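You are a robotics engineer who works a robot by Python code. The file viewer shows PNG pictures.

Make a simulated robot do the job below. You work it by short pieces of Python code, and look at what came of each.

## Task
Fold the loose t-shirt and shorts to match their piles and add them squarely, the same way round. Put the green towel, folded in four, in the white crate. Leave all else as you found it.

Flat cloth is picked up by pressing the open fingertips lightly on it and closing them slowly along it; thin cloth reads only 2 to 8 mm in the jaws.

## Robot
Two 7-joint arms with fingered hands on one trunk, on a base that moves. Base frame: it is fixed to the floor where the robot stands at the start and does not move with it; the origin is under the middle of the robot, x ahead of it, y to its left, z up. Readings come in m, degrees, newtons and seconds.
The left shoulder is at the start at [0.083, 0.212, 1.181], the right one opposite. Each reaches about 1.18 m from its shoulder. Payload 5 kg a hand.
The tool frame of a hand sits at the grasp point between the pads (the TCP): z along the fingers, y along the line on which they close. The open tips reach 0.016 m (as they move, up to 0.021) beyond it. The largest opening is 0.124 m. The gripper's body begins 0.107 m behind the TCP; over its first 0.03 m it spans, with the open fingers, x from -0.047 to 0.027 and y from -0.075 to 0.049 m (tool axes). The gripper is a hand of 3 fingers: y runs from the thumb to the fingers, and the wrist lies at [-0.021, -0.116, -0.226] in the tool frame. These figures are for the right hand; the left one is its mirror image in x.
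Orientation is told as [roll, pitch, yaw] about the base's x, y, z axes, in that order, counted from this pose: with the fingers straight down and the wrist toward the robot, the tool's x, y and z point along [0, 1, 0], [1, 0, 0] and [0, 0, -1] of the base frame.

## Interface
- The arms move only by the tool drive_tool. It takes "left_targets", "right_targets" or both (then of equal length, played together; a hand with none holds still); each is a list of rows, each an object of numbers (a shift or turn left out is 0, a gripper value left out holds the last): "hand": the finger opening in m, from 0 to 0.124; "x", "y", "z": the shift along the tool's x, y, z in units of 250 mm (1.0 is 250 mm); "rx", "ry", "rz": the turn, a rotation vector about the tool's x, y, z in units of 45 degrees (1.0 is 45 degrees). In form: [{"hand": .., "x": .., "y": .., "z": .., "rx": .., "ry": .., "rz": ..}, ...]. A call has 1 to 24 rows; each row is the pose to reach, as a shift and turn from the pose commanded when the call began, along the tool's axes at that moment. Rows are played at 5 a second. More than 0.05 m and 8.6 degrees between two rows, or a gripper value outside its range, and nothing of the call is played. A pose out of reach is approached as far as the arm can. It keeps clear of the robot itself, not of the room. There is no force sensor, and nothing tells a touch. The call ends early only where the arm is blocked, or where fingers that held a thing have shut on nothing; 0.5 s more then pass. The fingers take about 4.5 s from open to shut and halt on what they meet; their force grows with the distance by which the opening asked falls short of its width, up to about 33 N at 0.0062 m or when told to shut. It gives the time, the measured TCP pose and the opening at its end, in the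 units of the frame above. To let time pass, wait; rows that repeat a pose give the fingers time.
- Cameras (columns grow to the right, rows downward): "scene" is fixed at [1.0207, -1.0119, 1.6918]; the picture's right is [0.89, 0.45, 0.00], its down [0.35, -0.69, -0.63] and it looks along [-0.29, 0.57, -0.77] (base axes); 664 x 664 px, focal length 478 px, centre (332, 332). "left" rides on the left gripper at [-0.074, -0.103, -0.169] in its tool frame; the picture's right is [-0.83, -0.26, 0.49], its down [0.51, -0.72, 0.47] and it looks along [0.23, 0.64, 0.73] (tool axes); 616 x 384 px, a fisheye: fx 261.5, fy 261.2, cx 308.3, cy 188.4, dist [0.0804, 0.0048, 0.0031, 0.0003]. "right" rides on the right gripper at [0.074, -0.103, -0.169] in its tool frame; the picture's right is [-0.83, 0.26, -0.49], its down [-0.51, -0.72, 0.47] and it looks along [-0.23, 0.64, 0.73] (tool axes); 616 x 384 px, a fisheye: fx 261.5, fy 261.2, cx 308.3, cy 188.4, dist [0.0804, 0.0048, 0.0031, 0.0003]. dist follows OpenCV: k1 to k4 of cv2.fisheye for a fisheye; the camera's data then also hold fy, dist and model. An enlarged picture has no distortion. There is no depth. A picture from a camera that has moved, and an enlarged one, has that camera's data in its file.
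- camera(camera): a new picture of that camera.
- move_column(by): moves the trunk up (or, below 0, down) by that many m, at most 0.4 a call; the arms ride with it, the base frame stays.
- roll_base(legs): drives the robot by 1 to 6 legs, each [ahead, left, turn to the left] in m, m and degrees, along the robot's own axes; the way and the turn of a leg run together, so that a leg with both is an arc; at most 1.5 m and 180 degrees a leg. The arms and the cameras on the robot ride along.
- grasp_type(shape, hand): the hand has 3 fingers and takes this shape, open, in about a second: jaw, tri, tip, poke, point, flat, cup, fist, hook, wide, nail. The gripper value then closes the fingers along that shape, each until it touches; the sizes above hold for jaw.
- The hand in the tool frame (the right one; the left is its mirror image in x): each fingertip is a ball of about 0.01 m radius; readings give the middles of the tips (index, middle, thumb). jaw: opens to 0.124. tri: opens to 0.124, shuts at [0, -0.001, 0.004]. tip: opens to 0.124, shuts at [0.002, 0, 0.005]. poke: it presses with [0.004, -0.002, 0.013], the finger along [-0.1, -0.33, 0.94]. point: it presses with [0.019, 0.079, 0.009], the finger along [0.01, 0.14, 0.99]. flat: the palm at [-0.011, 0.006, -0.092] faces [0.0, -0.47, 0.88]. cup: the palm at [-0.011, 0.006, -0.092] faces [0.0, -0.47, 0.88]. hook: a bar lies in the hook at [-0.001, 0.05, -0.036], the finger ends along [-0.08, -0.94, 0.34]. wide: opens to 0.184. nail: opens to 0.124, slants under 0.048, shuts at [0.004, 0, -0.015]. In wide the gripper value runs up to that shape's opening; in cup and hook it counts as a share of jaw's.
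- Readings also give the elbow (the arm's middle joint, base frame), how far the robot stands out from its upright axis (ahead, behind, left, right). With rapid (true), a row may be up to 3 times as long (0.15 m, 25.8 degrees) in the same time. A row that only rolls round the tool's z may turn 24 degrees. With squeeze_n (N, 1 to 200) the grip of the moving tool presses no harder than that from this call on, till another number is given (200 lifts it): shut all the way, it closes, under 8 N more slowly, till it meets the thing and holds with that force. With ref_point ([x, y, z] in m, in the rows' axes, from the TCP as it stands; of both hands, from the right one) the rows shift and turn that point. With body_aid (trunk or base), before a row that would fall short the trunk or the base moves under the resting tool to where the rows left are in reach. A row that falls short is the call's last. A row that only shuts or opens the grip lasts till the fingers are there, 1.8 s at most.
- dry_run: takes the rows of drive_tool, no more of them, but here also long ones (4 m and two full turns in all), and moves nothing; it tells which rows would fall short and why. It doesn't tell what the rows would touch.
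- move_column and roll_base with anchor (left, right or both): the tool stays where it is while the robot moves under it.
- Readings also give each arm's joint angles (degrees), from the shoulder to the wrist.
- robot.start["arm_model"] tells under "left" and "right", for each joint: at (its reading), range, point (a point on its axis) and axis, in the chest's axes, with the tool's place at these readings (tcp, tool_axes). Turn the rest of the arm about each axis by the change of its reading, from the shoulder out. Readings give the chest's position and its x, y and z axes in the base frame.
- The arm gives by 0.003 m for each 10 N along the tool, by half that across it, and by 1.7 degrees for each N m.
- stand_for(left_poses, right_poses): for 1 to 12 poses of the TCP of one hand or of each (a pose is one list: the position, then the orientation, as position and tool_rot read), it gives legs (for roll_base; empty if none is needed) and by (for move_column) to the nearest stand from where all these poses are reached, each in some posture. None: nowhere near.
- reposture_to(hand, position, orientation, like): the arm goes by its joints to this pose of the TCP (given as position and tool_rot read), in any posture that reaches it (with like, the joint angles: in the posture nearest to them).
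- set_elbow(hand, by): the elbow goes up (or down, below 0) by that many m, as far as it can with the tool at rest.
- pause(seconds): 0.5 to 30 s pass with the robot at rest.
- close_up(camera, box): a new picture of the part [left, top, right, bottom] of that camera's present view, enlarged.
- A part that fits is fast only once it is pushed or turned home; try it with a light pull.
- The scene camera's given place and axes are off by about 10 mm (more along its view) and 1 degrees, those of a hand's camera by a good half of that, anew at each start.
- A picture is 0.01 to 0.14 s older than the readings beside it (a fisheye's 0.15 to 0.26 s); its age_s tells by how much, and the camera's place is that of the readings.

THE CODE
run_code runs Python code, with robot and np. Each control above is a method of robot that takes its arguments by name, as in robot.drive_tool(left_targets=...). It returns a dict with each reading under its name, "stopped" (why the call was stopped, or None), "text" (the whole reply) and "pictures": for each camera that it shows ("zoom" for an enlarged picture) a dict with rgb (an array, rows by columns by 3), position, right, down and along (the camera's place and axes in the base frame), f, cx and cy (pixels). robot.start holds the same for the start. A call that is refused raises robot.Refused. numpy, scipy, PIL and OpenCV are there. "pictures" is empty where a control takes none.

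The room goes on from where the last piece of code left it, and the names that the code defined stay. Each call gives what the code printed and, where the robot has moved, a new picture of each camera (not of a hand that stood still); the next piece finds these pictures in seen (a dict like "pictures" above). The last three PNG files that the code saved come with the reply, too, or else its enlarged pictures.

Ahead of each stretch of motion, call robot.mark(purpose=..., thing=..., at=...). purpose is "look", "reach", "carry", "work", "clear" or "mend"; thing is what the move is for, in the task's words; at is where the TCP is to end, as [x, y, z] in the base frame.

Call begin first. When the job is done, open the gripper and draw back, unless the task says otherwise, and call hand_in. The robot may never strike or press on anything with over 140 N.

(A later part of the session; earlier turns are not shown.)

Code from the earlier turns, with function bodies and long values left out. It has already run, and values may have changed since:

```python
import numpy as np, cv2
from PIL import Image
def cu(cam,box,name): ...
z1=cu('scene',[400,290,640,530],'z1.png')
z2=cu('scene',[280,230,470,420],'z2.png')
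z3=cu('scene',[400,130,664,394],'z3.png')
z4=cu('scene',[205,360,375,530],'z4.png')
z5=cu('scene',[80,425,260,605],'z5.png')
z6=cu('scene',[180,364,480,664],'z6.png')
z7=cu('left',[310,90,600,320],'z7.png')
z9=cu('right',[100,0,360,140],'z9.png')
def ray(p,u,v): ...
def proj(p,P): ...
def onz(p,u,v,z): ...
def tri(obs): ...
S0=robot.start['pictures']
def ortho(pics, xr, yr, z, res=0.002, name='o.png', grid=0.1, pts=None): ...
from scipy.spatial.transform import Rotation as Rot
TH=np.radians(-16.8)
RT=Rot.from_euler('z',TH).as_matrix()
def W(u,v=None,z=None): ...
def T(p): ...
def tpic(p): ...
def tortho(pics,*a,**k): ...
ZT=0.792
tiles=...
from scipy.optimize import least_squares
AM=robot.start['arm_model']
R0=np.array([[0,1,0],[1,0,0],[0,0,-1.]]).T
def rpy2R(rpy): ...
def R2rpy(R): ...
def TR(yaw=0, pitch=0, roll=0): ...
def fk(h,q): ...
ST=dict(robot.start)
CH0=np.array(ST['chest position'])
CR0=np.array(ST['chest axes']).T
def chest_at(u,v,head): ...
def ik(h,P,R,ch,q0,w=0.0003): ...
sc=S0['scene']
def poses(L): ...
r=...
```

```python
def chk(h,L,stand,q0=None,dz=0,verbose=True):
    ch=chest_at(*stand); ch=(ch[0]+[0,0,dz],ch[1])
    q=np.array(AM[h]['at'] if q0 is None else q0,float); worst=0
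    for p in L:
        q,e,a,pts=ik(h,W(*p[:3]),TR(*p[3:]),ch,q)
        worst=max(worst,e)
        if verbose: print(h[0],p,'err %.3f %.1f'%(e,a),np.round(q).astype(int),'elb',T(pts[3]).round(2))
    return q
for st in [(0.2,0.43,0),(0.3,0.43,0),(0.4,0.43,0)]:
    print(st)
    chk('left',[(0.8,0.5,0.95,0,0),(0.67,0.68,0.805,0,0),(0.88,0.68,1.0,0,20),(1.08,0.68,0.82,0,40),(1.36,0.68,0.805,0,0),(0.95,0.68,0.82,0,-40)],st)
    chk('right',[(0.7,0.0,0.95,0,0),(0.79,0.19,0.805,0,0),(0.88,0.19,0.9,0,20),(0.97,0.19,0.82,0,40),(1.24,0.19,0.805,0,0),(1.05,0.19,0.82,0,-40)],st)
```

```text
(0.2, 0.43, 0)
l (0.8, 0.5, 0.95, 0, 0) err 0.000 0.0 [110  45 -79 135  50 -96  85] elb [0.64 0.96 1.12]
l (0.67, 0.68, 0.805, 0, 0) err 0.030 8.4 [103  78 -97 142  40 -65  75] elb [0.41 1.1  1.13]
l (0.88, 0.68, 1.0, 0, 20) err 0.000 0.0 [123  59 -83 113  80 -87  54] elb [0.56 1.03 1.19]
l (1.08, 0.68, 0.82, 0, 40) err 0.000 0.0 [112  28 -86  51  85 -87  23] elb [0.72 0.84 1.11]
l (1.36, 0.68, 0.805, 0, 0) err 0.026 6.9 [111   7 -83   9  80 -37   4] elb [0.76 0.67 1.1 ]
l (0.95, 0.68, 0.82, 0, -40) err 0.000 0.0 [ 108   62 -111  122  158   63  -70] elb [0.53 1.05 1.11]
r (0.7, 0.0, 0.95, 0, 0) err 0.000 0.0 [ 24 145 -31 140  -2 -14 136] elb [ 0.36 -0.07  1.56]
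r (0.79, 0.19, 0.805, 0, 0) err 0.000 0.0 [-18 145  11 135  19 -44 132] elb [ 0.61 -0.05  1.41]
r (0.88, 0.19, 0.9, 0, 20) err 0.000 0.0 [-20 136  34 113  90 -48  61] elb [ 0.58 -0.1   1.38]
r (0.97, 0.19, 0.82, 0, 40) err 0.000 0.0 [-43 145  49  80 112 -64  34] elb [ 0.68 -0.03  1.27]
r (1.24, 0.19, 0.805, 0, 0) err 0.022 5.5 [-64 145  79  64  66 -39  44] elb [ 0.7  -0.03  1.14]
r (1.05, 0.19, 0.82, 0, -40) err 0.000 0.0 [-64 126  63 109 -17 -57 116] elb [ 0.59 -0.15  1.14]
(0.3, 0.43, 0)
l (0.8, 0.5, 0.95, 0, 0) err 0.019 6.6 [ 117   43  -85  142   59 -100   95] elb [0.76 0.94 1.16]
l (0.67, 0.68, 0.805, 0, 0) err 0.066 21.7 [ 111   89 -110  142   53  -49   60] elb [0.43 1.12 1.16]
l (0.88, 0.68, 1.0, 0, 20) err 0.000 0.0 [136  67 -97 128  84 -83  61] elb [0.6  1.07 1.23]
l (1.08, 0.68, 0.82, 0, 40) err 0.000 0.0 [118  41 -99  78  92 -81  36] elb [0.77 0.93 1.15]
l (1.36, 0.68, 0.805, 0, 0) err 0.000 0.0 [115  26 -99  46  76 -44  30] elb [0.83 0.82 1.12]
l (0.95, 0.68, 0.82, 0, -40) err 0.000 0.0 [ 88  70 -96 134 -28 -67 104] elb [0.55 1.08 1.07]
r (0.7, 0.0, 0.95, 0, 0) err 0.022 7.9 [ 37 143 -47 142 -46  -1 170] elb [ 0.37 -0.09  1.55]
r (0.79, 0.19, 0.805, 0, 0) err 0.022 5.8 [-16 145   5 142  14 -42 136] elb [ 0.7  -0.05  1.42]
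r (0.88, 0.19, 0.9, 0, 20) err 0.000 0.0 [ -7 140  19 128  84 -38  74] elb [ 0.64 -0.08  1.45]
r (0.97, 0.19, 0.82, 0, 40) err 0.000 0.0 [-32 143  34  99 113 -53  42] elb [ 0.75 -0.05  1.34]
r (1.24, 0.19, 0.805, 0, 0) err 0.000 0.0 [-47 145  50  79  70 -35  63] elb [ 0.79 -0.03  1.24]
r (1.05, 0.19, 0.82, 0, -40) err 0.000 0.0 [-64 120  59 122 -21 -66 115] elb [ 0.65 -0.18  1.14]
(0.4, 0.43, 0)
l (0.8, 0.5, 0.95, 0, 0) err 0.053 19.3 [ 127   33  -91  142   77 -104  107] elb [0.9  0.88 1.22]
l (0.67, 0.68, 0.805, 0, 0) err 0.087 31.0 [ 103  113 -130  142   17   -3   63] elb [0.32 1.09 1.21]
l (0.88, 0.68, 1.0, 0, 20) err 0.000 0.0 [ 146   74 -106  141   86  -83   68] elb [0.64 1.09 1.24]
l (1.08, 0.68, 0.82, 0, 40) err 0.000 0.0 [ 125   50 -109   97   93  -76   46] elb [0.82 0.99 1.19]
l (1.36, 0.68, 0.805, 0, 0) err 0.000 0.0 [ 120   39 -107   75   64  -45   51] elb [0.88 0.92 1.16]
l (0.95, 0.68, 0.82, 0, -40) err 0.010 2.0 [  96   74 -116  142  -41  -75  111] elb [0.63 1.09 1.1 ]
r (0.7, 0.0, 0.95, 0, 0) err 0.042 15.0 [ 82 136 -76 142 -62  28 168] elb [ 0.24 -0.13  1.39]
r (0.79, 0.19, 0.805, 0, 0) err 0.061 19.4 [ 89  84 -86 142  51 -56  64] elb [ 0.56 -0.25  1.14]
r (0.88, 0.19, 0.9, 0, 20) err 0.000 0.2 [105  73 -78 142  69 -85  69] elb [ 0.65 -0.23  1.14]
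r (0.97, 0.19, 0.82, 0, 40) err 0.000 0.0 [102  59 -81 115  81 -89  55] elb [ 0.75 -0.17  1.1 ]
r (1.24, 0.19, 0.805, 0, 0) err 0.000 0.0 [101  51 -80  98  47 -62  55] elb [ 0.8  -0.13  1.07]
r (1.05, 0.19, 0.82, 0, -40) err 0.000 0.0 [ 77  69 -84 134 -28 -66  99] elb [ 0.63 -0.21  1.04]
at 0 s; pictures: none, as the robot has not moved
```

```python
def upd(r):
    global ST
    for k,v in r.items():
        if k not in('pictures','text'): ST[k]=v
    if r.get('stopped'): print('STOPPED:',r['stopped'])
    return r
def meas(h): return np.array(ST[h+'_position'],float), rpy2R(ST[h+'_tool_rot'])
def base_t():
    x,y,hd=ST['robot x, y, heading']; p=T([x,y,0]); return np.array([p[0],p[1],hd-np.degrees(TH)])
def show():
    for h in('left','right'):
        p,R=meas(h)
        e=Rot.from_matrix(RT.T@R@R0.T).as_euler('xyz',degrees=True)
        print(h,'uvz',T(p),'yaw,pitch,roll',e[::-1].round(1),'w',ST[h+'_gripper_width'],'q',np.round(ST[h+'_joint angles']).astype(int),'elb',T(ST[h+'_elbow']).round(2))
    print('base',base_t(),'chest',T(ST['chest position']),'t',ST['time_s'])
def leg_to(u,v,head):
    x,y,hd=ST['robot x, y, heading']; g=W(u,v,0)[:2]-[x,y]
    a=np.radians(hd); d=np.array([[np.cos(a),np.sin(a)],[-np.sin(a),np.cos(a)]])@g
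    th=np.radians(head)+TH-a
    if abs(th)>1e-4:
        V=np.array([[np.sin(th),-(1-np.cos(th))],[1-np.cos(th),np.sin(th)]])/th
        d=np.linalg.solve(V,d)
    return [float(d[0]),float(d[1]),float(np.degrees(th))]
def mark(purpose,thing,uvz): robot.mark(purpose=purpose,thing=thing,at=[float(x) for x in W(*uvz[:3])])
mark('reach','loose t-shirt',(0.67,0.68,0.81))
r=upd(robot.move_column(by=0.12)); print(r['text'])
r=upd(robot.roll_base(legs=[leg_to(0.2,0.43,0)])); print(r['text']); show()
```

```text
time_s: 2.0
left_position: [0.7007, -0.1289, 1.1025]
left_tool_rot: [-0.7, 0.6, -0.2]
left_gripper_width: 0.1239
left_shape: jaw
left_fingertips: [[-0.009, 0.0716, 0.004], [0.0152, 0.0711, 0.0054], [0.0003, -0.072, 0.0017]]
left_joint angles: [83.2, 10.2, -56.4, 104.4, 29.5, -108.7, 62.9]
left_elbow: [0.4849, 0.2671, 1.1099]
right_position: [0.4004, -0.565, 1.1123]
right_tool_rot: [0.2, 0.3, 0.0]
right_gripper_width: 0.1237
right_shape: jaw
right_fingertips: [[0.0086, 0.0707, 0.0032], [-0.0161, 0.0715, 0.0047], [0.0004, -0.0719, 0.0023]]
right_joint angles: [31.6, 143.2, -52.9, 131.8, 9.6, 4.8, 109.4]
right_elbow: [-0.0001, -0.5209, 1.6712]
trunk travel left (down, up): [-0.495, 0.068]
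robot x, y, heading: [-0.0025, -0.0022, -0.1]
stands out: [0.8, 0.26, 0.35, 0.67]
chest position: [0.0338, -0.0004, 1.3151]
chest axes: [[0.9384, 0.0003, -0.3457], [-0.0002, 1.0, 0.0003], [0.3457, -0.0002, 0.9384]]
time_s: 6.3
left_position: [0.9522, 0.035, 1.1045]
left_tool_rot: [-0.4, 0.3, -16.6]
left_gripper_width: 0.1239
left_shape: jaw
left_fingertips: [[-0.009, 0.0716, 0.004], [0.0152, 0.0711, 0.0054], [0.0003, -0.072, 0.0017]]
left_joint angles: [83.4, 10.1, -56.6, 104.3, 29.4, -108.8, 62.9]
left_elbow: [0.8582, 0.475, 1.1111]
right_position: [0.5413, -0.2989, 1.1138]
right_tool_rot: [0.2, 0.2, -16.3]
right_gripper_width: 0.1237
right_shape: jaw
right_fingertips: [[0.0086, 0.0707, 0.0032], [-0.0161, 0.0715, 0.0047], [0.0004, -0.0719, 0.0023]]
right_joint angles: [31.8, 143.3, -52.9, 131.8, 9.5, 4.9, 109.5]
right_elbow: [0.17, -0.144, 1.6722]
trunk travel left (down, up): [-0.496, 0.068]
robot x, y, heading: [0.3181, 0.3561, -16.2]
stands out: [0.8, 0.26, 0.35, 0.67]
chest position: [0.3476, 0.346, 1.3152]
chest axes: [[0.9012, -0.2634, -0.3443], [0.2807, 0.9598, 0.0006], [0.3303, -0.0971, 0.9389]]
left uvz [0.9014 0.3087 1.1045] yaw,pitch,roll [ 0.2  0.3 -0.4] w 0.1239 q [  83   10  -57  104   29 -109   63] elb [0.68 0.7  1.11]
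right uvz [ 0.6046 -0.1297  1.1138] yaw,pitch,roll [0.5 0.2 0.2] w 0.1237 q [ 32 143 -53 132  10   5 110] elb [ 0.2  -0.09  1.67]
base [0.2016 0.4328 0.6   ] chest [0.2328 0.4317 1.3152] t 6.3
at 6 s; pictures: scene, right, left
```

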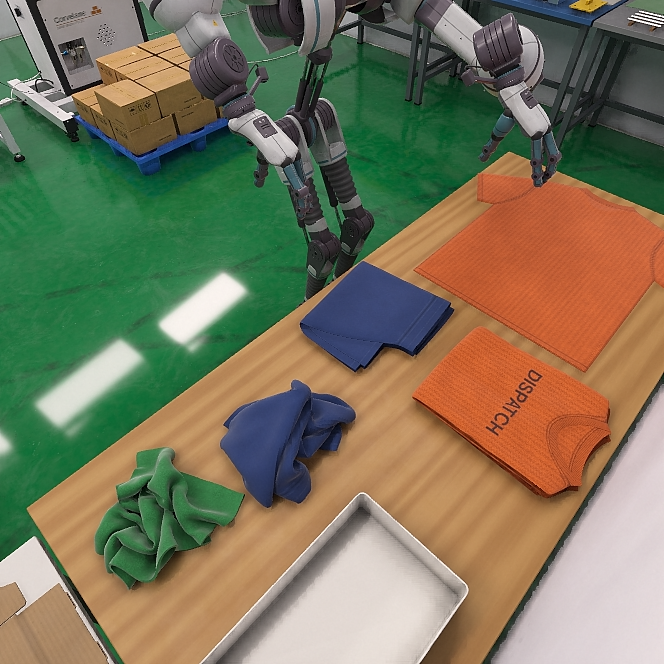

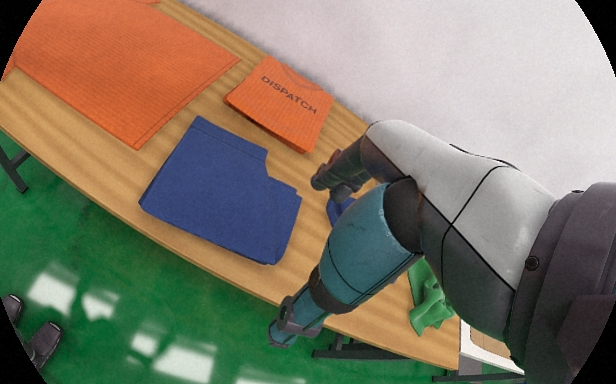

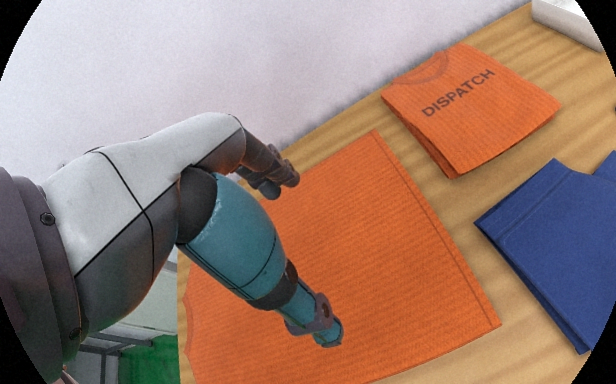

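```python
S1=dict(seen)
CH0=np.array([0.0338,-0.0004,1.3151]); CR0=np.array([[0.9384, 0.0003, -0.3457], [-0.0002, 1.0, 0.0003], [0.3457, -0.0002, 0.9384]]).T
qL=ST['left_joint angles']
for st in [(0.2,0.43,0),(0.37,0.43,0)]:
    print(st)
    chk('left',[(0.67,0.68,0.9,0,0),(0.67,0.68,0.805,0,0),(0.88,0.68,1.0,0,20),(1.08,0.68,0.82,0,40),(1.36,0.68,0.805,0,0),(0.95,0.68,0.82,0,-40)],st,q0=qL)
    chk('right',[(0.79,0.19,0.9,0,0),(0.79,0.19,0.805,0,0),(0.88,0.19,0.9,0,20),(0.97,0.19,0.82,0,40),(1.24,0.19,0.805,0,0),(1.05,0.19,0.82,0,-40)],st,q0=[70,50,-70,120,30,-70,70])
tortho(S1['left'],(0.55,1.5),(-0.4,0.95),0.795,res=0.0012,name='ol.png');
tortho(S1['right'],(0.55,1.5),(-0.4,0.95),0.795,res=0.0012,name='or.png');
```

```text
(0.2, 0.43, 0)
l (0.67, 0.68, 0.9, 0, 0) err 0.009 1.9 [ 59  74 -68 142  27 -71  74] elb [0.37 1.1  1.19]
l (0.67, 0.68, 0.805, 0, 0) err 0.000 0.0 [ 52  71 -72 136  12 -66  79] elb [0.36 1.08 1.15]
l (0.88, 0.68, 1.0, 0, 20) err 0.000 0.0 [ 80  53 -58 108  62 -91  47] elb [0.54 1.01 1.17]
l (1.08, 0.68, 0.82, 0, 40) err 0.000 0.0 [ 90  14 -63  24  62 -83   7] elb [0.7  0.73 1.16]
l (1.36, 0.68, 0.805, 0, 0) err 0.069 13.2 [ 90   6 -58   9  50 -24   8] elb [0.71 0.67 1.16]
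l (0.95, 0.68, 0.82, 0, -40) err 0.000 0.0 [ 68  56 -87 107 146  55 -71] elb [0.47 1.02 1.11]
r (0.79, 0.19, 0.9, 0, 0) err 0.000 0.0 [ 69  66 -69 129  32 -70  68] elb [ 0.43 -0.2   1.17]
r (0.79, 0.19, 0.805, 0, 0) err 0.000 0.0 [ 62  63 -73 123  23 -64  71] elb [ 0.43 -0.19  1.13]
r (0.88, 0.19, 0.9, 0, 20) err 0.000 0.0 [ 78  53 -66 105  58 -81  49] elb [ 0.53 -0.14  1.15]
r (0.97, 0.19, 0.82, 0, 40) err 0.000 0.0 [ 81  34 -68  66  68 -88  29] elb [ 0.63 -0.02  1.12]
r (1.24, 0.19, 0.805, 0, 0) err 0.000 0.0 [ 88  14 -69  25  59 -41  14] elb [0.7  0.13 1.14]
r (1.05, 0.19, 0.82, 0, -40) err 0.000 0.0 [ 31  12  -6  93  -2 -27  15] elb [0.38 0.13 0.85]
(0.37, 0.43, 0)
l (0.67, 0.68, 0.9, 0, 0) err 0.072 22.8 [ 68  95 -95 142  30 -29  70] elb [0.42 1.12 1.31]
l (0.67, 0.68, 0.805, 0, 0) err 0.044 7.9 [  58   82 -105  142  -18  -54  103] elb [0.48 1.11 1.22]
l (0.88, 0.68, 1.0, 0, 20) err 0.000 0.0 [ 93  70 -80 133  67 -82  64] elb [0.62 1.08 1.26]
l (1.08, 0.68, 0.82, 0, 40) err 0.000 0.0 [ 87  42 -83  80  76 -81  38] elb [0.77 0.94 1.16]
l (1.36, 0.68, 0.805, 0, 0) err 0.000 0.0 [ 89  27 -83  49  57 -42  33] elb [0.84 0.83 1.15]
l (0.95, 0.68, 0.82, 0, -40) err 0.000 0.0 [ 54  65 -87 125 -45 -66 110] elb [0.56 1.06 1.12]
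r (0.79, 0.19, 0.9, 0, 0) err 0.034 8.5 [ 65  77 -75 142  33 -66  73] elb [ 0.53 -0.24  1.21]
r (0.79, 0.19, 0.805, 0, 0) err 0.000 0.0 [ 53  73 -80 141   6 -68  85] elb [ 0.53 -0.23  1.16]
r (0.88, 0.19, 0.9, 0, 20) err 0.000 0.0 [ 72  66 -69 130  54 -80  63] elb [ 0.61 -0.2   1.18]
r (0.97, 0.19, 0.82, 0, 40) err 0.000 0.0 [ 74  50 -71 100  69 -87  46] elb [ 0.7  -0.13  1.12]
r (1.24, 0.19, 0.805, 0, 0) err 0.000 0.0 [ 76  40 -69  79  39 -54  46] elb [ 0.75 -0.06  1.1 ]
r (1.05, 0.19, 0.82, 0, -40) err 0.000 0.0 [ 44  57 -64 115 -38 -54  99] elb [ 0.56 -0.16  1.05]
at 6 s; pictures: ol.png, or.png
```

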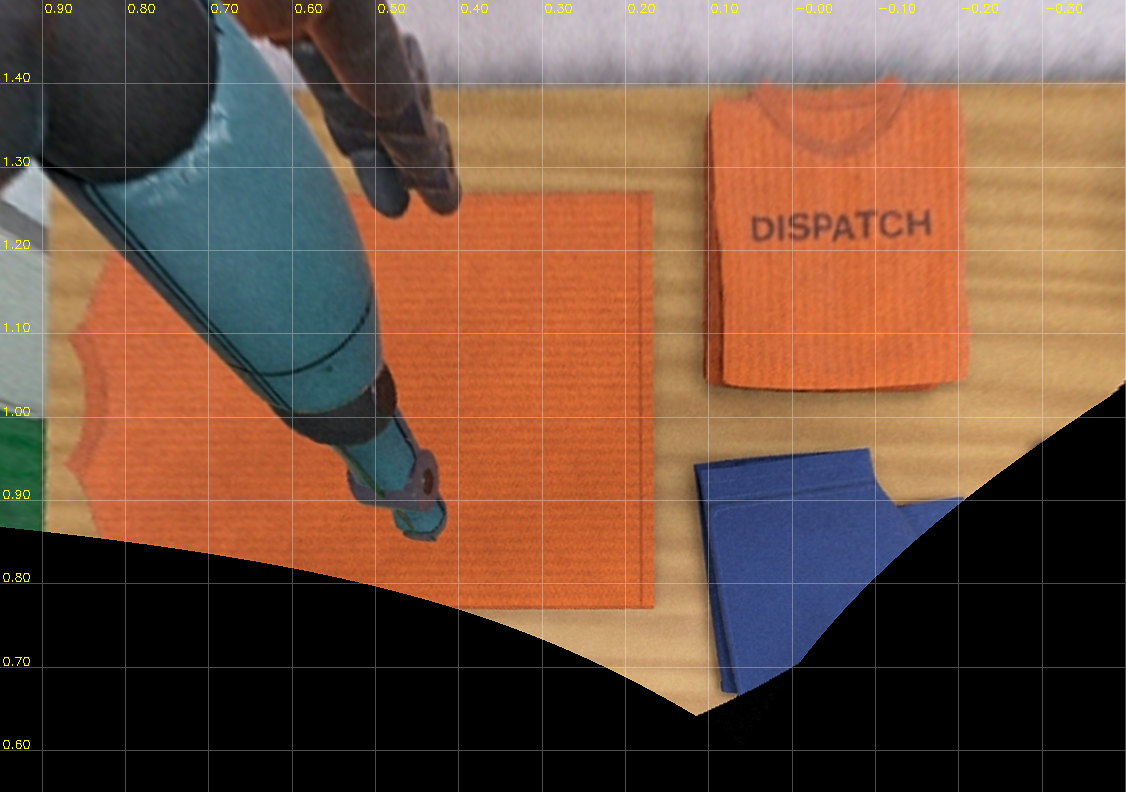

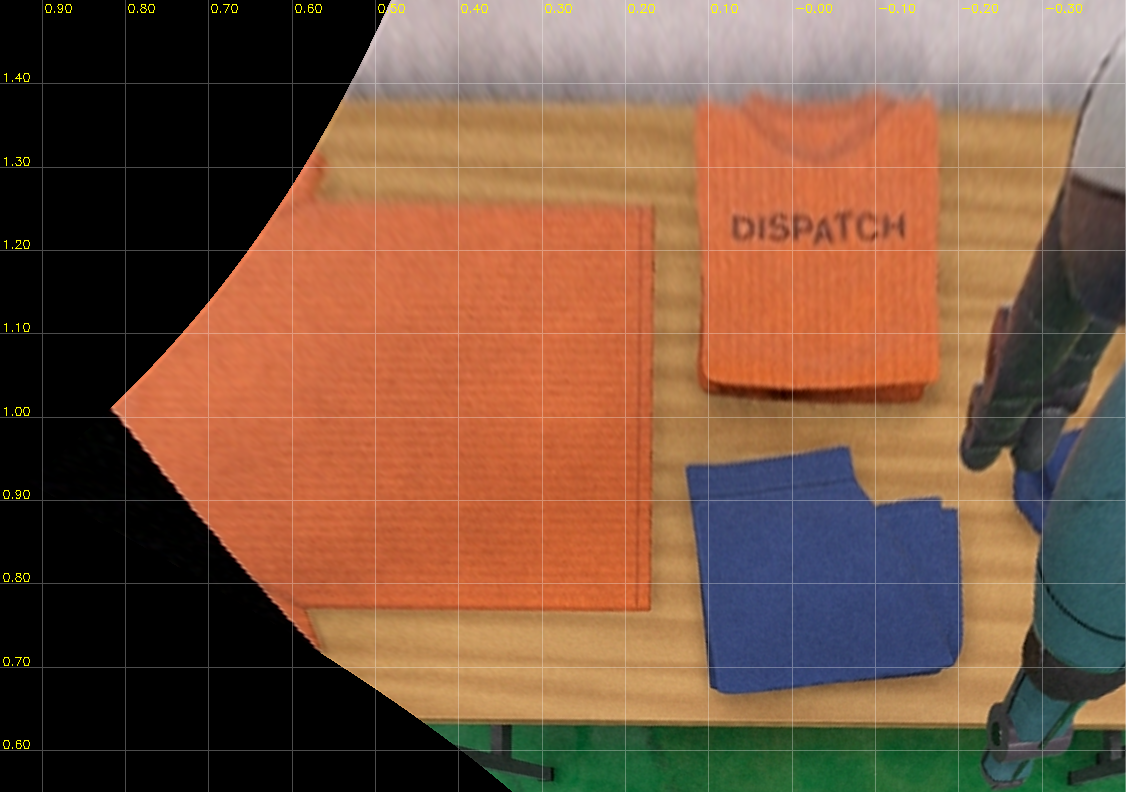

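```python
from scipy.interpolate import PchipInterpolator
CMD={}; GRIP={'left':0.124,'right':0.124}
def sync(*hs):
    for h in hs or ('left','right'): CMD[h]=meas(h)
def cur(h):
    p,R=CMD[h]; e=Rot.from_matrix(RT.T@R@R0.T).as_euler('xyz',degrees=True)
    return np.r_[T(p),e[::-1],GRIP[h]]
def torows(h,L,c=None):
    p0,Rc=c or CMD[h]; rows=[]
    for q in L:
        d=Rc.T@(W(*q[:3])-p0)/0.25; rv=np.degrees(Rot.from_matrix(Rc.T@TR(*q[3:6])).as_rotvec())/45
        rows.append(dict(hand=float(np.clip(q[6],0,0.124)),x=float(d[0]),y=float(d[1]),z=float(d[2]),rx=float(rv[0]),ry=float(rv[1]),rz=float(rv[2])))
    return rows
def path(h,keys,ns,ease=True,start=None):
    # keys: (u,v,z,yaw,pitch,roll,grip); ns: rows per segment
    K=np.array([cur(h) if start is None else start]+[list(k) for k in keys],float); t=np.r_[0,np.cumsum(ns)].astype(float)
    if ease:
        f=PchipInterpolator(np.r_[-1,t,t[-1]+1],np.r_[K[:1],K,K[-1:]],axis=0)
    else:
        f=lambda s: np.array([np.interp(s,t,K[:,j]) for j in range(7)]).T
    return f(np.arange(1,t[-1]+1))
def steps(h,L):
    A=np.r_[[cur(h)],L]
    return np.linalg.norm(np.diff(A[:,:3],axis=0),axis=1).max(), max(np.degrees(Rot.from_matrix(TR(*a[3:6]).T@TR(*b[3:6])).magnitude()) for a,b in zip(A[:-1],A[1:]))
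def dry(left=None,right=None):
    kw={}
    if left is not None: kw['left_targets']=torows('left',left)
    if right is not None: kw['right_targets']=torows('right',right)
    print(robot.dry_run(**kw)['text'])
LOG=[]
def go(left=None,right=None,**kw):
    P={h:np.array(L) for h,L in (('left',left),('right',right)) if L is not None}
    n=len(next(iter(P.values())))
    for h,L in P.items():
        s=steps(h,L); m=3 if kw.get('rapid') else 1
        assert len(L)==n and s[0]<=0.0499*m and s[1]<=8.55*m,(h,s,len(L))
    for i in range(0,n,24):
        a={h+'_targets':torows(h,L[i:i+24]) for h,L in P.items()}
        r=upd(robot.drive_tool(**a,**kw))
        for h,L in P.items():
            q=L[i:i+24][-1]; CMD[h]=(W(*q[:3]),TR(*q[3:6])); GRIP[h]=float(q[6])
            LOG.append((h,ST[h+'_gripper_width'],ST[h+'_fingertips']))
        if r.get('stopped') or 'short' in r['text']:
            print(r['text']); sync(*P); return r
    for h in P:
        print(h,'meas-cmd',(T(meas(h)[0])-cur(h)[:3]).round(4),'w',ST[h+'_gripper_width'],'tips',ST[h+'_fingertips'])
    return r
sync()
L=path('left',[(0.692,0.685,0.86,0,0,0,0.045)],[16]); print(steps('left',L)); dry(left=L)
mark('reach','loose t-shirt, near sleeve',L[-1])
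r=go(left=L)
mark('reach','loose t-shirt, near hem corner',(0.805,0.192,0.89))
r=upd(robot.reposture_to(hand='right',position=[float(x) for x in W(0.805,0.192,0.89)],orientation=[float(x) for x in R2rpy(TR(0,0,0))],like=[69,66,-69,129,32,-70,68]))
sync(); show()
```

```text
(np.float64(0.04618402546840783), np.float64(0.05026261041985884))
every row is in reach
left fingertips at the last pose, as now bent (base frame): [[0.926, 0.427, 0.856], [0.934, 0.45, 0.855], [0.792, 0.477, 0.858]]
left meas-cmd [ 0.0001  0.0002 -0.0002] w 0.0416 tips [[-0.0079, 0.028, 0.0037], [0.0152, 0.03, 0.0037], [0.0006, -0.0292, 0.0031]]
left uvz [0.6923 0.6853 0.8599] yaw,pitch,roll [-0.1  0.  -0.1] w 0.0437 q [ 44  69 -55 138  22 -70  70] elb [0.35 1.08 1.14]
right uvz [0.805  0.192  0.8902] yaw,pitch,roll [-0.2  0.2  0.1] w 0.1237 q [ 65  64 -66 127  32 -70  66] elb [ 0.44 -0.19  1.15]
base [0.2018 0.4331 0.6   ] chest [0.2338 0.4325 1.3151] t 15.1
at 15 s; pictures: scene, right, left
```

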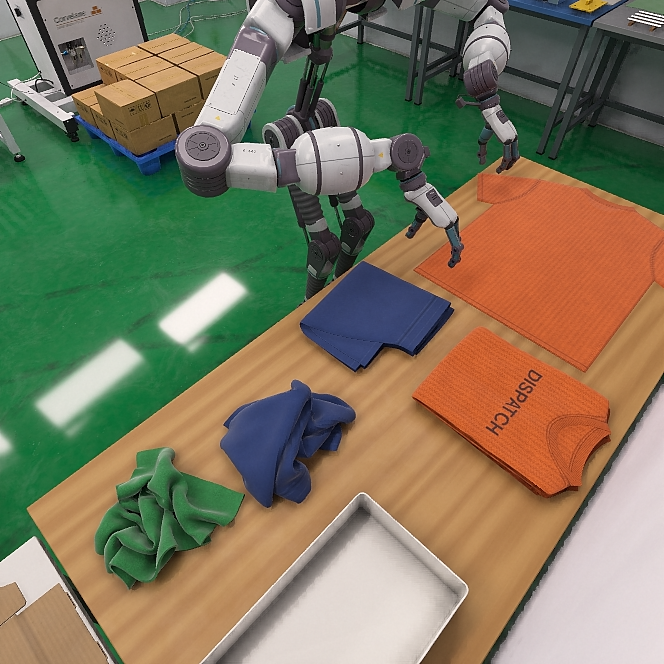

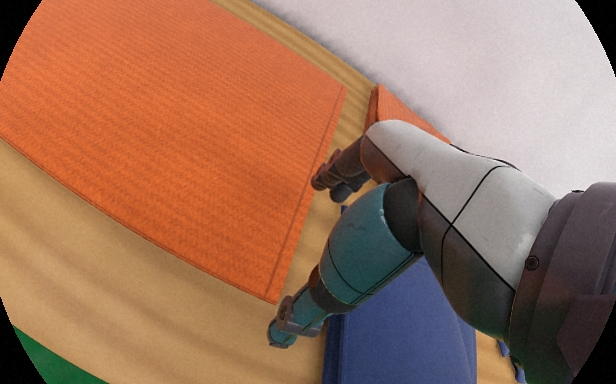

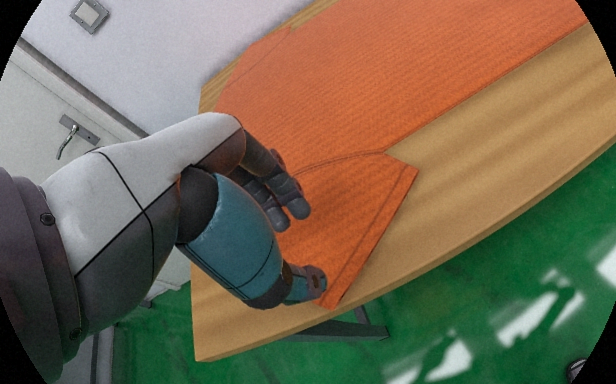

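```python
S2=dict(seen)
a1=cu('left',[290,130,450,330],'a1.png')
a2=cu('right',[220,230,320,330],'a2.png')
print('A',tri([(z3,34,352),(S0['left'],312,249),(z9,133,211),(S1['left'],501,325),(S1['right'],136,149),(S2['right'],276,304)]))
print('A hands',tri([(S0['left'],312,249),(z9,133,211),(S1['left'],501,325),(S1['right'],136,149),(S2['right'],276,304)]))
print('C',tri([(z3,195,180),(S2['left'],419,171)]))
print('D',tri([(z3,196,108),(S2['left'],333,309)]))
print('B',tri([(z3,234,184),(S2['left'],386,152)]))
def tips(h):
    p,R=meas(h); return np.array([p+R@np.array(t) for t in ST[h+'_fingertips']])
tortho([S2['left'],a1],(0.6,0.9),(0.5,0.9),0.795,res=0.0005,name='ol.png',grid=0.05,pts=T(tips('left')));
```

```text
A (array([ 0.7879, -0.06  ,  0.7941]), [0.002, 0.0028, 0.0041, 0.0032, 0.0043, 0.0025])
A hands (array([ 0.7886, -0.0598,  0.7935]), [0.0025, 0.0038, 0.004, 0.0042, 0.002])
C (array([0.8598, 0.3297, 0.7929]), [0.0073, 0.0073])
D (array([0.8163, 0.4828, 0.7959]), [0.0072, 0.0072])
B (array([0.9043, 0.3352, 0.7984]), [0.0058, 0.0058])
at 15 s; pictures: a1.png, a2.png, ol.png
```

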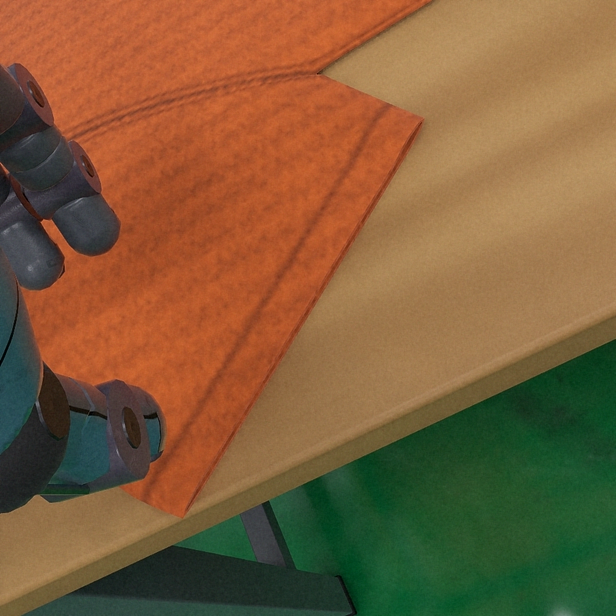

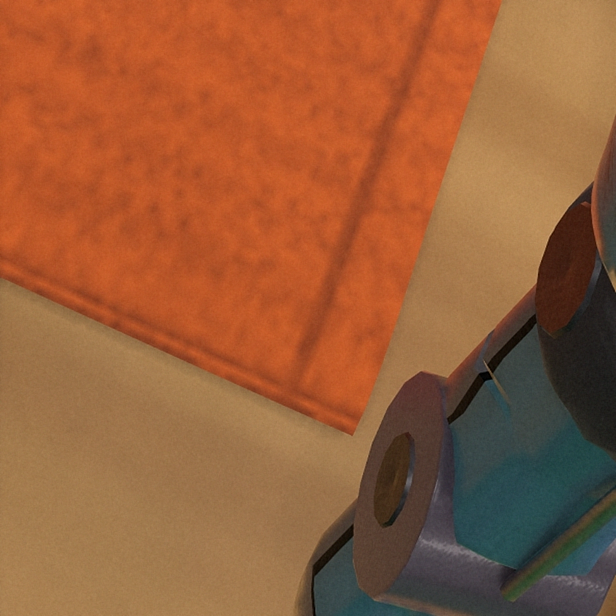

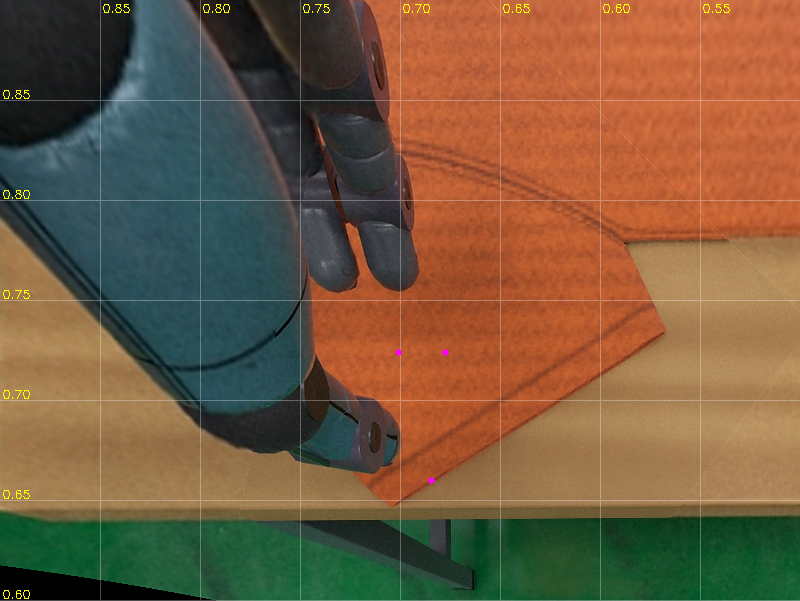

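```python
b1=cu('scene',[380,180,490,290],'b1.png')
b2=cu('scene',[445,90,555,200],'b2.png')
b3=cu('left',[240,160,380,320],'b3.png')
TP={h:tips(h) for h in('left','right')}
print(proj(b1,TP['right']),proj(b2,TP['left']),proj(b3,TP['left']))
POSE2={h:meas(h) for h in('left','right')}
```

```text
[[481.3544 463.272 ]
 [447.818  496.1859]
 [196.1636 316.6727]] [[351.549  475.0128]
 [375.697  454.5596]
 [253.6891 419.0724]] [[285.8522 172.2341]
 [206.3683 215.6462]
 [330.8361 427.5914]]
at 15 s; pictures: b1.png, b2.png, b3.png
```

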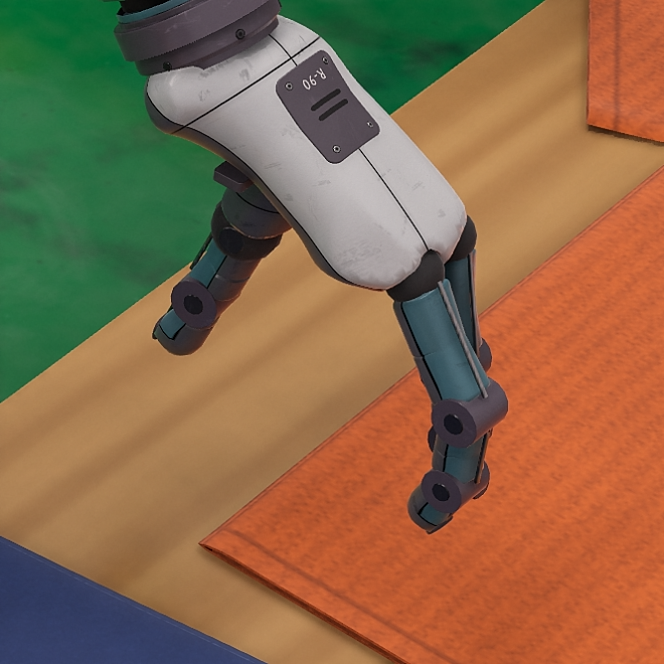

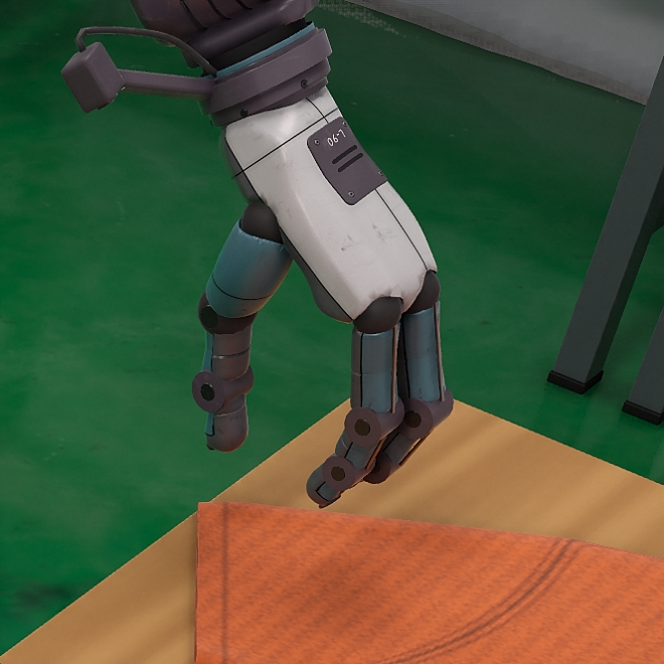

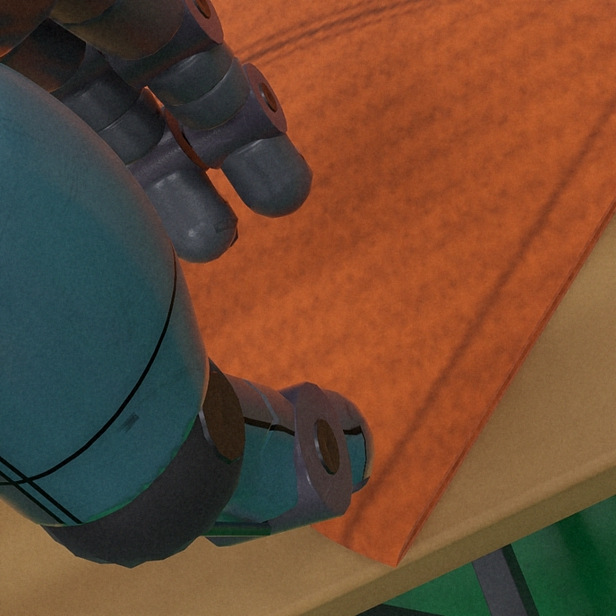

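```python
def corr(p,c):
    A=np.array([p['right'],p['down'],p['along']],float).T
    q=dict(p); q['position']=np.array(p['position'])+A@c[:3]
    return q,A
# corrections are held in the axes of the un-zoomed camera; zoomed fisheye pictures have other axes, so pass the parent
def fix(p,c,parent=None):
    pa=parent or p
    A=np.array([pa['right'],pa['down'],pa['along']],float).T
    Rw=Rot.from_rotvec(A@c[3:]).as_matrix()
    q=dict(p); q['position']=np.array(p['position'])+A@c[:3]
    for k in('right','down','along'): q[k]=Rw@np.array(p[k])
    return q
def O(cam,p,u,v,parent=None): return (cam,p,parent,u,v)
s='scene';l='left';rr='right'
F={'A':[O(s,z3,34,352),O(s,b1,199,544),O(l,S0[l],312,249),O(rr,z9,133,211,S0[rr]),O(l,S1[l],501,325),O(rr,S1[rr],136,149),O(rr,a2,353,435,S2[rr])],
'A2':[O(s,z3,467,609),O(l,S0[l],309,76),O(rr,z9,421,216,S0[rr]),O(l,S1[l],376,129),O(rr,S1[rr],239,60),O(rr,S2[rr],347,87)],
'C':[O(s,z3,195,180),O(s,b1,588,123),O(l,a1,422,121,S2[l])],
'D':[O(s,z3,196,108),O(s,b2,198,502),O(l,a1,186,516,S2[l])],
'B':[O(s,z3,234,184),O(l,a1,319,73,S2[l])],
'wl':[O(s,z2,598,254),O(l,z7,26,228,S0[l]),O(rr,z9,289,224,S0[rr]),O(l,S1[l],474,222),O(rr,S1[rr],197,116)],
'wr':[O(s,z2,463,425),O(l,z7,168,157,S0[l]),O(rr,z9,407,329,S0[rr]),O(l,S1[l],555,158),O(rr,S1[rr],268,149)],
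'h1':[O(s,z2,294,475),O(l,z7,307,150,S0[l]),O(rr,z9,439,398,S0[rr])],
'h2':[O(s,z2,264,488),O(l,z7,339,150,S0[l]),O(rr,z9,444,412,S0[rr])],
'nr':[O(s,z2,70,325),O(l,z7,499,342,S0[l]),O(rr,z9,329,459,S0[rr])]}
KN=[(O(s,b1,429,510),TP[rr][1]),(O(s,b1,181,334),TP[rr][2]),(O(s,b2,324,490),TP[l][0]),(O(s,b2,229,434),TP[l][2]),(O(l,b3,276,180,S2[l]),TP[l][0]),(O(l,b3,202,227,S2[l]),TP[l][1])]
names=list(F)
def res(x,det=False):
    C={s:x[:6],l:x[6:12],rr:x[12:18]}; out=[]
    out+=list(x[:3]/0.012)+list(x[3:6]/0.0175)
    for k in(6,12): out+=list(x[k:k+3]/0.005)+list(x[k+3:k+6]/0.01)
    def e(ob,X,sg):
        cam,p,pa,u,v=ob; o,d=ray(fix(p,C[cam],pa),u,v); return np.cross(X-o,d)/sg
    for i,n in enumerate(names):
        X=x[19+3*i:22+3*i]
        for ob in F[n]:
            ee=e(ob,X,0.0015 if ob[0]==s else 0.003); out+=list(ee)
            if det: print(n,ob[0],round(np.linalg.norm(e(ob,X,1)),4),end='; ')
        if n in('A','A2','B','C','D'): out.append((X[2]-x[18])/0.0007)
        if det: print(T(X))
    for ob,X in KN:
        out+=list(e(ob,X,0.003 if ob[0]==s else 0.001))
        if det: print('tip',ob[0],np.linalg.norm(e(ob,X,1)))
    return np.array(out)
x0=np.r_[np.zeros(18),0.795,np.concatenate([tri([(o[1],o[3],o[4]) for o in F[n]])[0] for n in names])]
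so=least_squares(res,x0); x=so.x; res(x,True)
CAL={s:x[:6],l:x[6:12],rr:x[12:18]}; print(CAL,'zcloth',x[18],np.sqrt(np.diag(np.linalg.inv(so.jac.T@so.jac)))[18])
```

```text
A scene 0.0009; A scene 0.0006; A left 0.001; A right 0.0019; A left 0.0017; A right 0.0025; A right 0.0013; [0.7763 0.1703 0.8016]
A2 scene 0.0004; A2 left 0.0027; A2 right 0.0046; A2 left 0.0041; A2 right 0.0058; A2 right 0.0044; [1.2688 0.1721 0.8013]
C scene 0.0021; C scene 0.0016; C left 0.002; [0.7305 0.5647 0.8014]
D scene 0.0007; D scene 0.0001; D left 0.0013; [0.6457 0.6995 0.8016]
B scene 0.0006; B left 0.0018; [0.7731 0.5868 0.8017]
wl scene 0.0012; wl left 0.0026; wl right 0.0021; wl left 0.0071; wl right 0.003; [0.9312 0.1202 0.8231]
wr scene 0.0007; wr left 0.0022; wr right 0.0021; wr left 0.0012; wr right 0.0037; [ 0.9542 -0.07    0.8244]
h1 scene 0.0002; h1 left 0.0008; h1 right 0.0012; [ 0.8985 -0.1767  0.8216]
h2 scene 0.0002; h2 left 0.0009; h2 right 0.0007; [ 0.8895 -0.1958  0.8182]
nr scene 0.0008; nr left 0.0013; nr right 0.0024; [ 0.7041 -0.1903  0.825 ]
tip scene 0.0026509819143244327
tip scene 0.0031940052879240468
tip scene 0.001042834521101359
tip scene 0.000364811513796805
tip left 0.0009144652164021663
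tip left 0.0006546986005583744
{'scene': array([-0.0035, -0.    , -0.0165,  0.0009,  0.0059,  0.0018]), 'left': array([ 0.0059, -0.0009, -0.0023,  0.0066, -0.018 ,  0.0033]), 'right': array([ 0.0051, -0.0032, -0.0031,  0.0118,  0.006 , -0.0046])} zcloth 0.8015037218538661 0.0019269920085971109
at 15 s; pictures: none, as the robot has not moved
```

```python
def cs(p): return fix(p,CAL['scene'])
def shot(cam='scene',box=None,name=None):
    full=robot.camera(camera=cam)['pictures'][cam]
    if box is None: p=fix(full,CAL[cam])
    else:
        z=robot.close_up(camera=cam,box=[int(b) for b in box])['pictures']['zoom']; p=fix(z,CAL[cam],full)
    if name: Image.fromarray(p['rgb']).save(name)
    return p
def around(cam,uvz,half,name=None):
    full=fix(robot.camera(camera=cam)['pictures'][cam],CAL[cam]); c=proj(full,W(*uvz)); H,Wd=full['rgb'].shape[:2]
    c=np.clip(c,[half,half],[Wd-half,H-half])
    return shot(cam,[c[0]-half,c[1]-half,c[0]+half,c[1]+half],name)
GRIP['left']=0.045
L=path('left',[(0.696,0.690,0.828,0,0,0,0.045),(0.696,0.690,0.8135,0,0,0,0.045)],[11,5])
R=path('right',[(0.813,0.196,0.828,0,0,0,0.05),(0.813,0.196,0.8135,0,0,0,0.045)],[11,5]); R[:,6]=0.045
mark('reach','loose t-shirt, near sleeve and hem corner',R[-1])
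r=go(L,R); show()
around('scene',(0.813,0.196,0.81),40,'a.png');around('scene',(0.696,0.69,0.81),40,'b.png');
```

```text
left meas-cmd [-0.0002 -0.0001  0.0014] w 0.0439 tips [[-0.0079, 0.0318, 0.0065], [0.0155, 0.0317, 0.005], [-0.0004, -0.0332, 0.0039]]
right meas-cmd [0.0002 0.0005 0.0005] w 0.0458 tips [[0.0083, 0.0318, 0.0049], [-0.0145, 0.0331, 0.004], [-0.0003, -0.0328, 0.0036]]
left uvz [0.6958 0.6899 0.8149] yaw,pitch,roll [-0.1  0.   0. ] w 0.0439 q [ 41  67 -56 133  17 -66  70] elb [0.34 1.08 1.12]
right uvz [0.8132 0.1965 0.814 ] yaw,pitch,roll [ 0.3 -0.2 -0.3] w 0.0458 q [ 61  60 -68 120  24 -65  68] elb [ 0.44 -0.18  1.12]
base [0.2018 0.4331 0.6   ] chest [0.233  0.4326 1.316 ] t 18.8
at 19 s; pictures: scene, right, left, a.png, b.png
```

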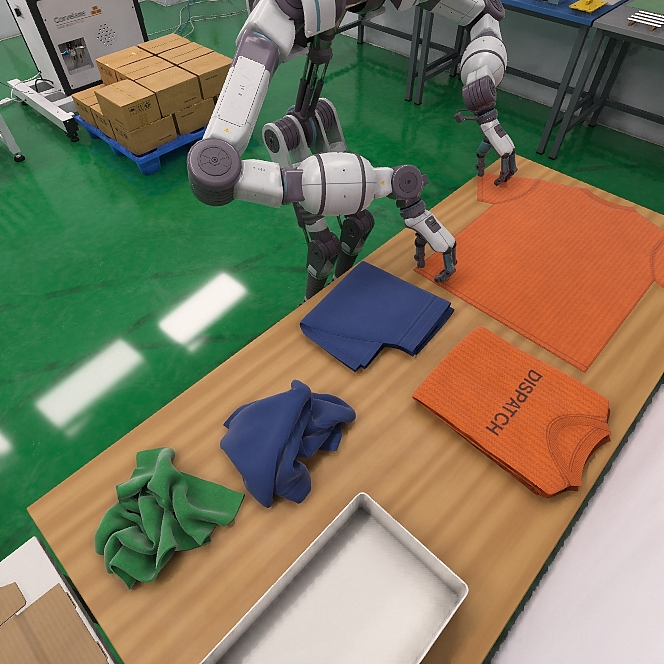

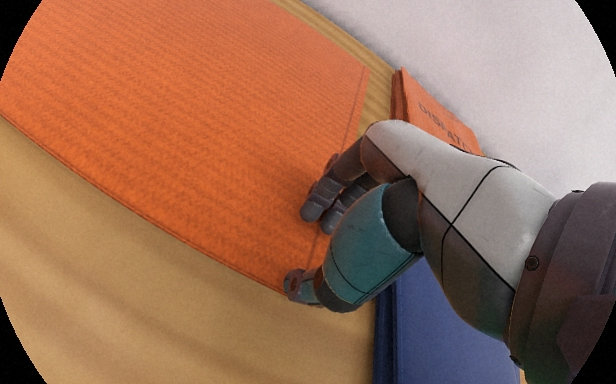

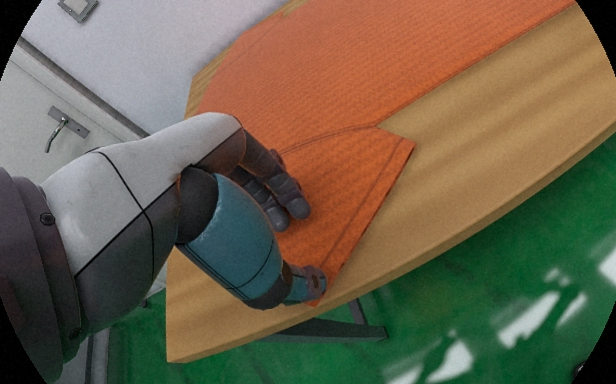

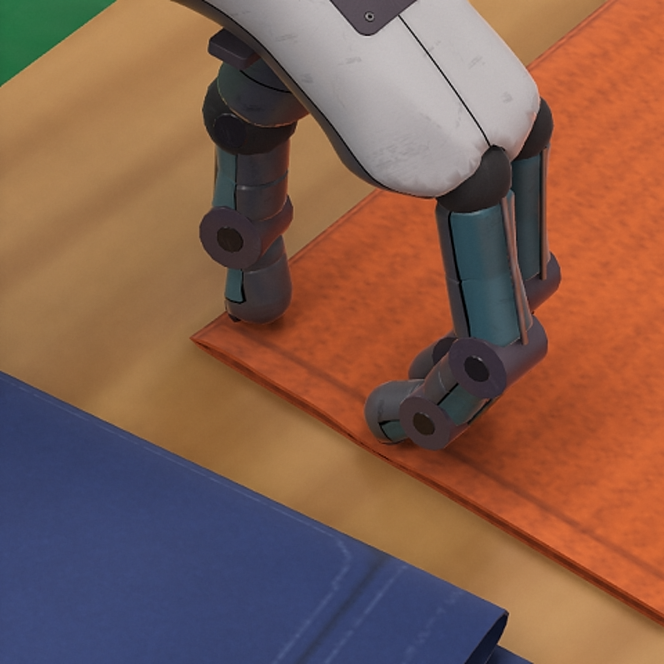

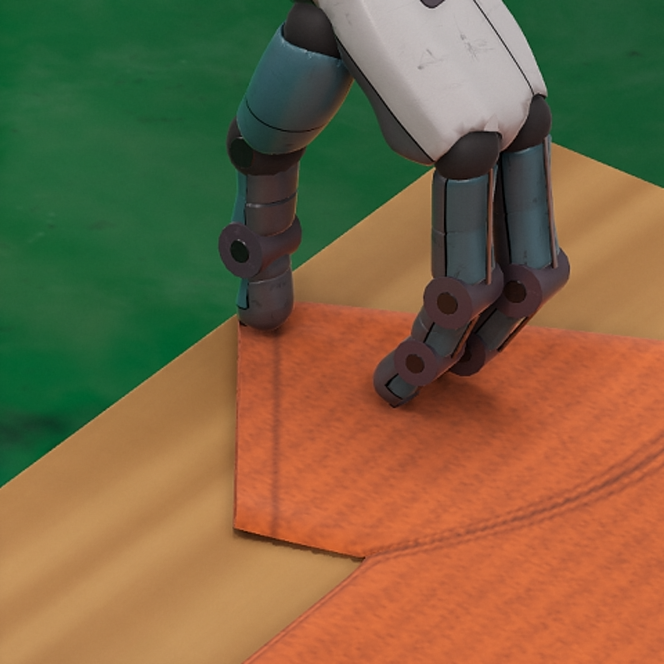

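```python
def pinch(h,dz=-0.002,keep=1,n=9,hold=3,shift=None):
    # close along the cloth; keep=+1: fingers stay put, -1: thumb stays put
    c=cur(h); y=T(TR(*c[3:6])[:,1]); y[2]=0
    out=[]
    for i in range(1,n+1):
        q=c.copy(); s=i/n
        q[:3]+=y*keep*c[6]/2*s; q[2]+=dz*min(1,i/2); q[6]=c[6]*(1-s); out.append(q)
    return np.array(out+[out[-1]]*hold)
mark('work','loose t-shirt, pinch the near side',(0.835,0.196,0.8115))
r=go(pinch('left',-0.0015),pinch('right',-0.0025)); show()
around('scene',(0.83,0.196,0.81),40,'a.png');around('scene',(0.71,0.69,0.81),40,'b.png');
```

```text
left meas-cmd [-0.0005  0.0002  0.0004] w 0.0004 tips [[-0.0086, 0.0022, 0.002], [0.0164, 0.0073, 0.0041], [0.0025, 0.0094, -0.0038]]
right meas-cmd [ 0.0004 -0.0002  0.0009] w 0.0 tips [[0.0131, 0.0034, 0.0021], [-0.015, 0.0056, 0.0026], [0.0004, 0.007, -0.0029]]
left uvz [0.718  0.6902 0.8124] yaw,pitch,roll [-0.1  0.  -0.1] w 0.0004 q [ 42  66 -55 131  19 -66  68] elb [0.35 1.07 1.11]
right uvz [0.8359 0.1958 0.8119] yaw,pitch,roll [ 0.3 -0.2 -0.3] w 0.0 q [ 62  59 -69 117  26 -64  66] elb [ 0.45 -0.17  1.11]
base [0.2018 0.4331 0.6   ] chest [0.2332 0.4326 1.3157] t 21.7
at 22 s; pictures: scene, right, left, a.png, b.png
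```

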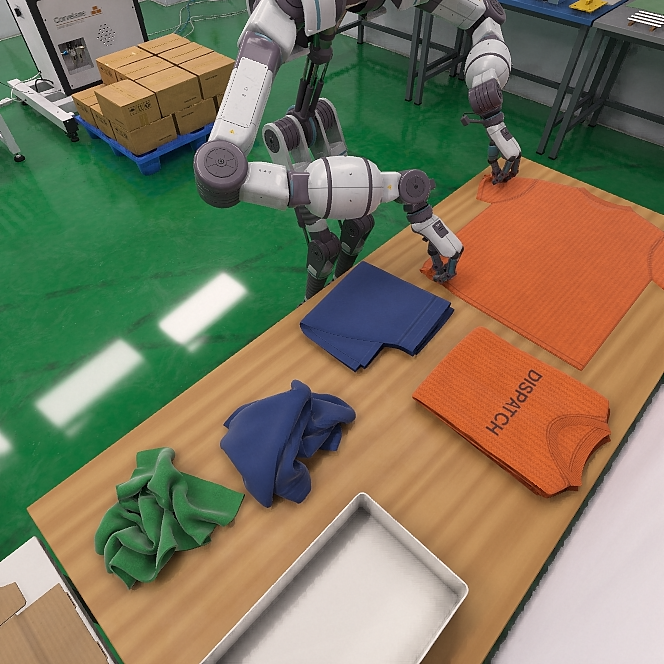

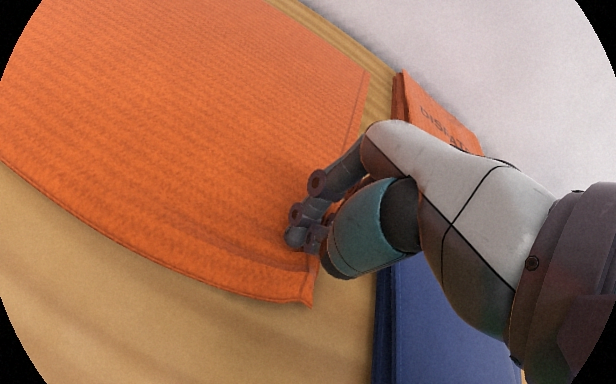

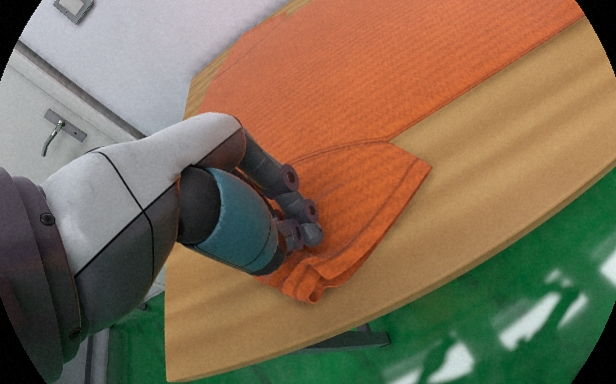

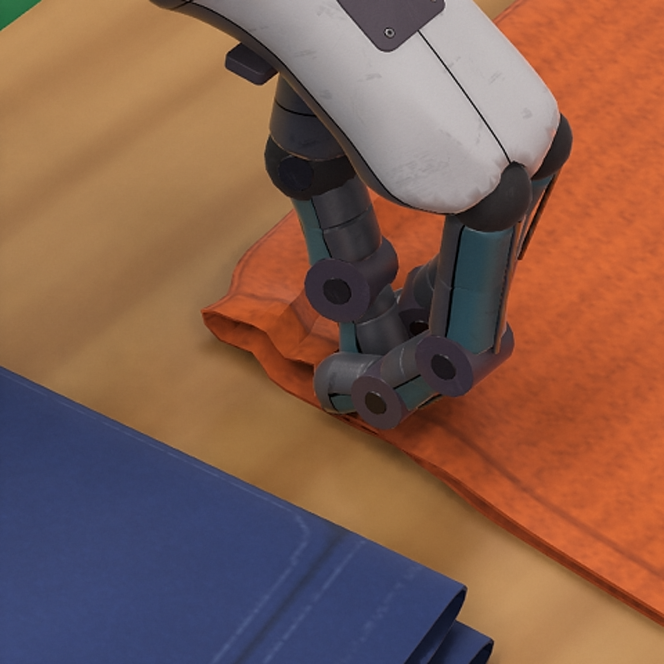

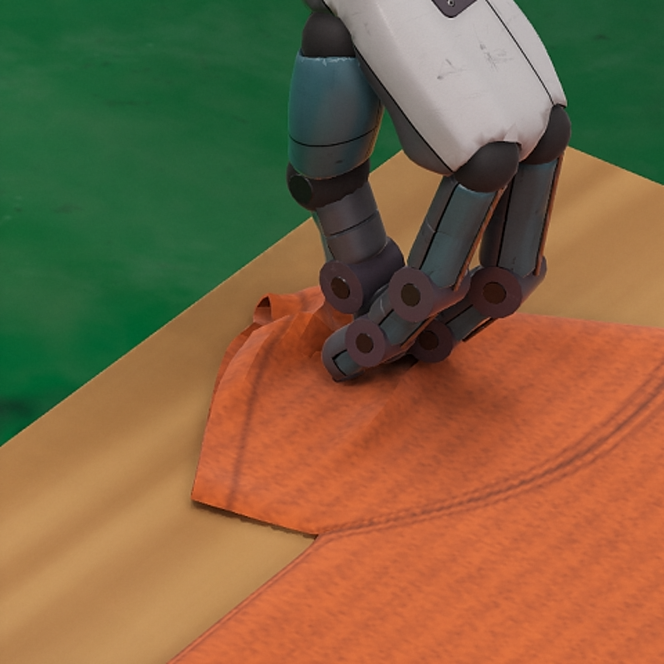

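```python
shot('left',[240,170,380,320],'a.png');shot('right',[240,180,380,320],'b.png');
```

```text
at 22 s; pictures: a.png, b.png
```

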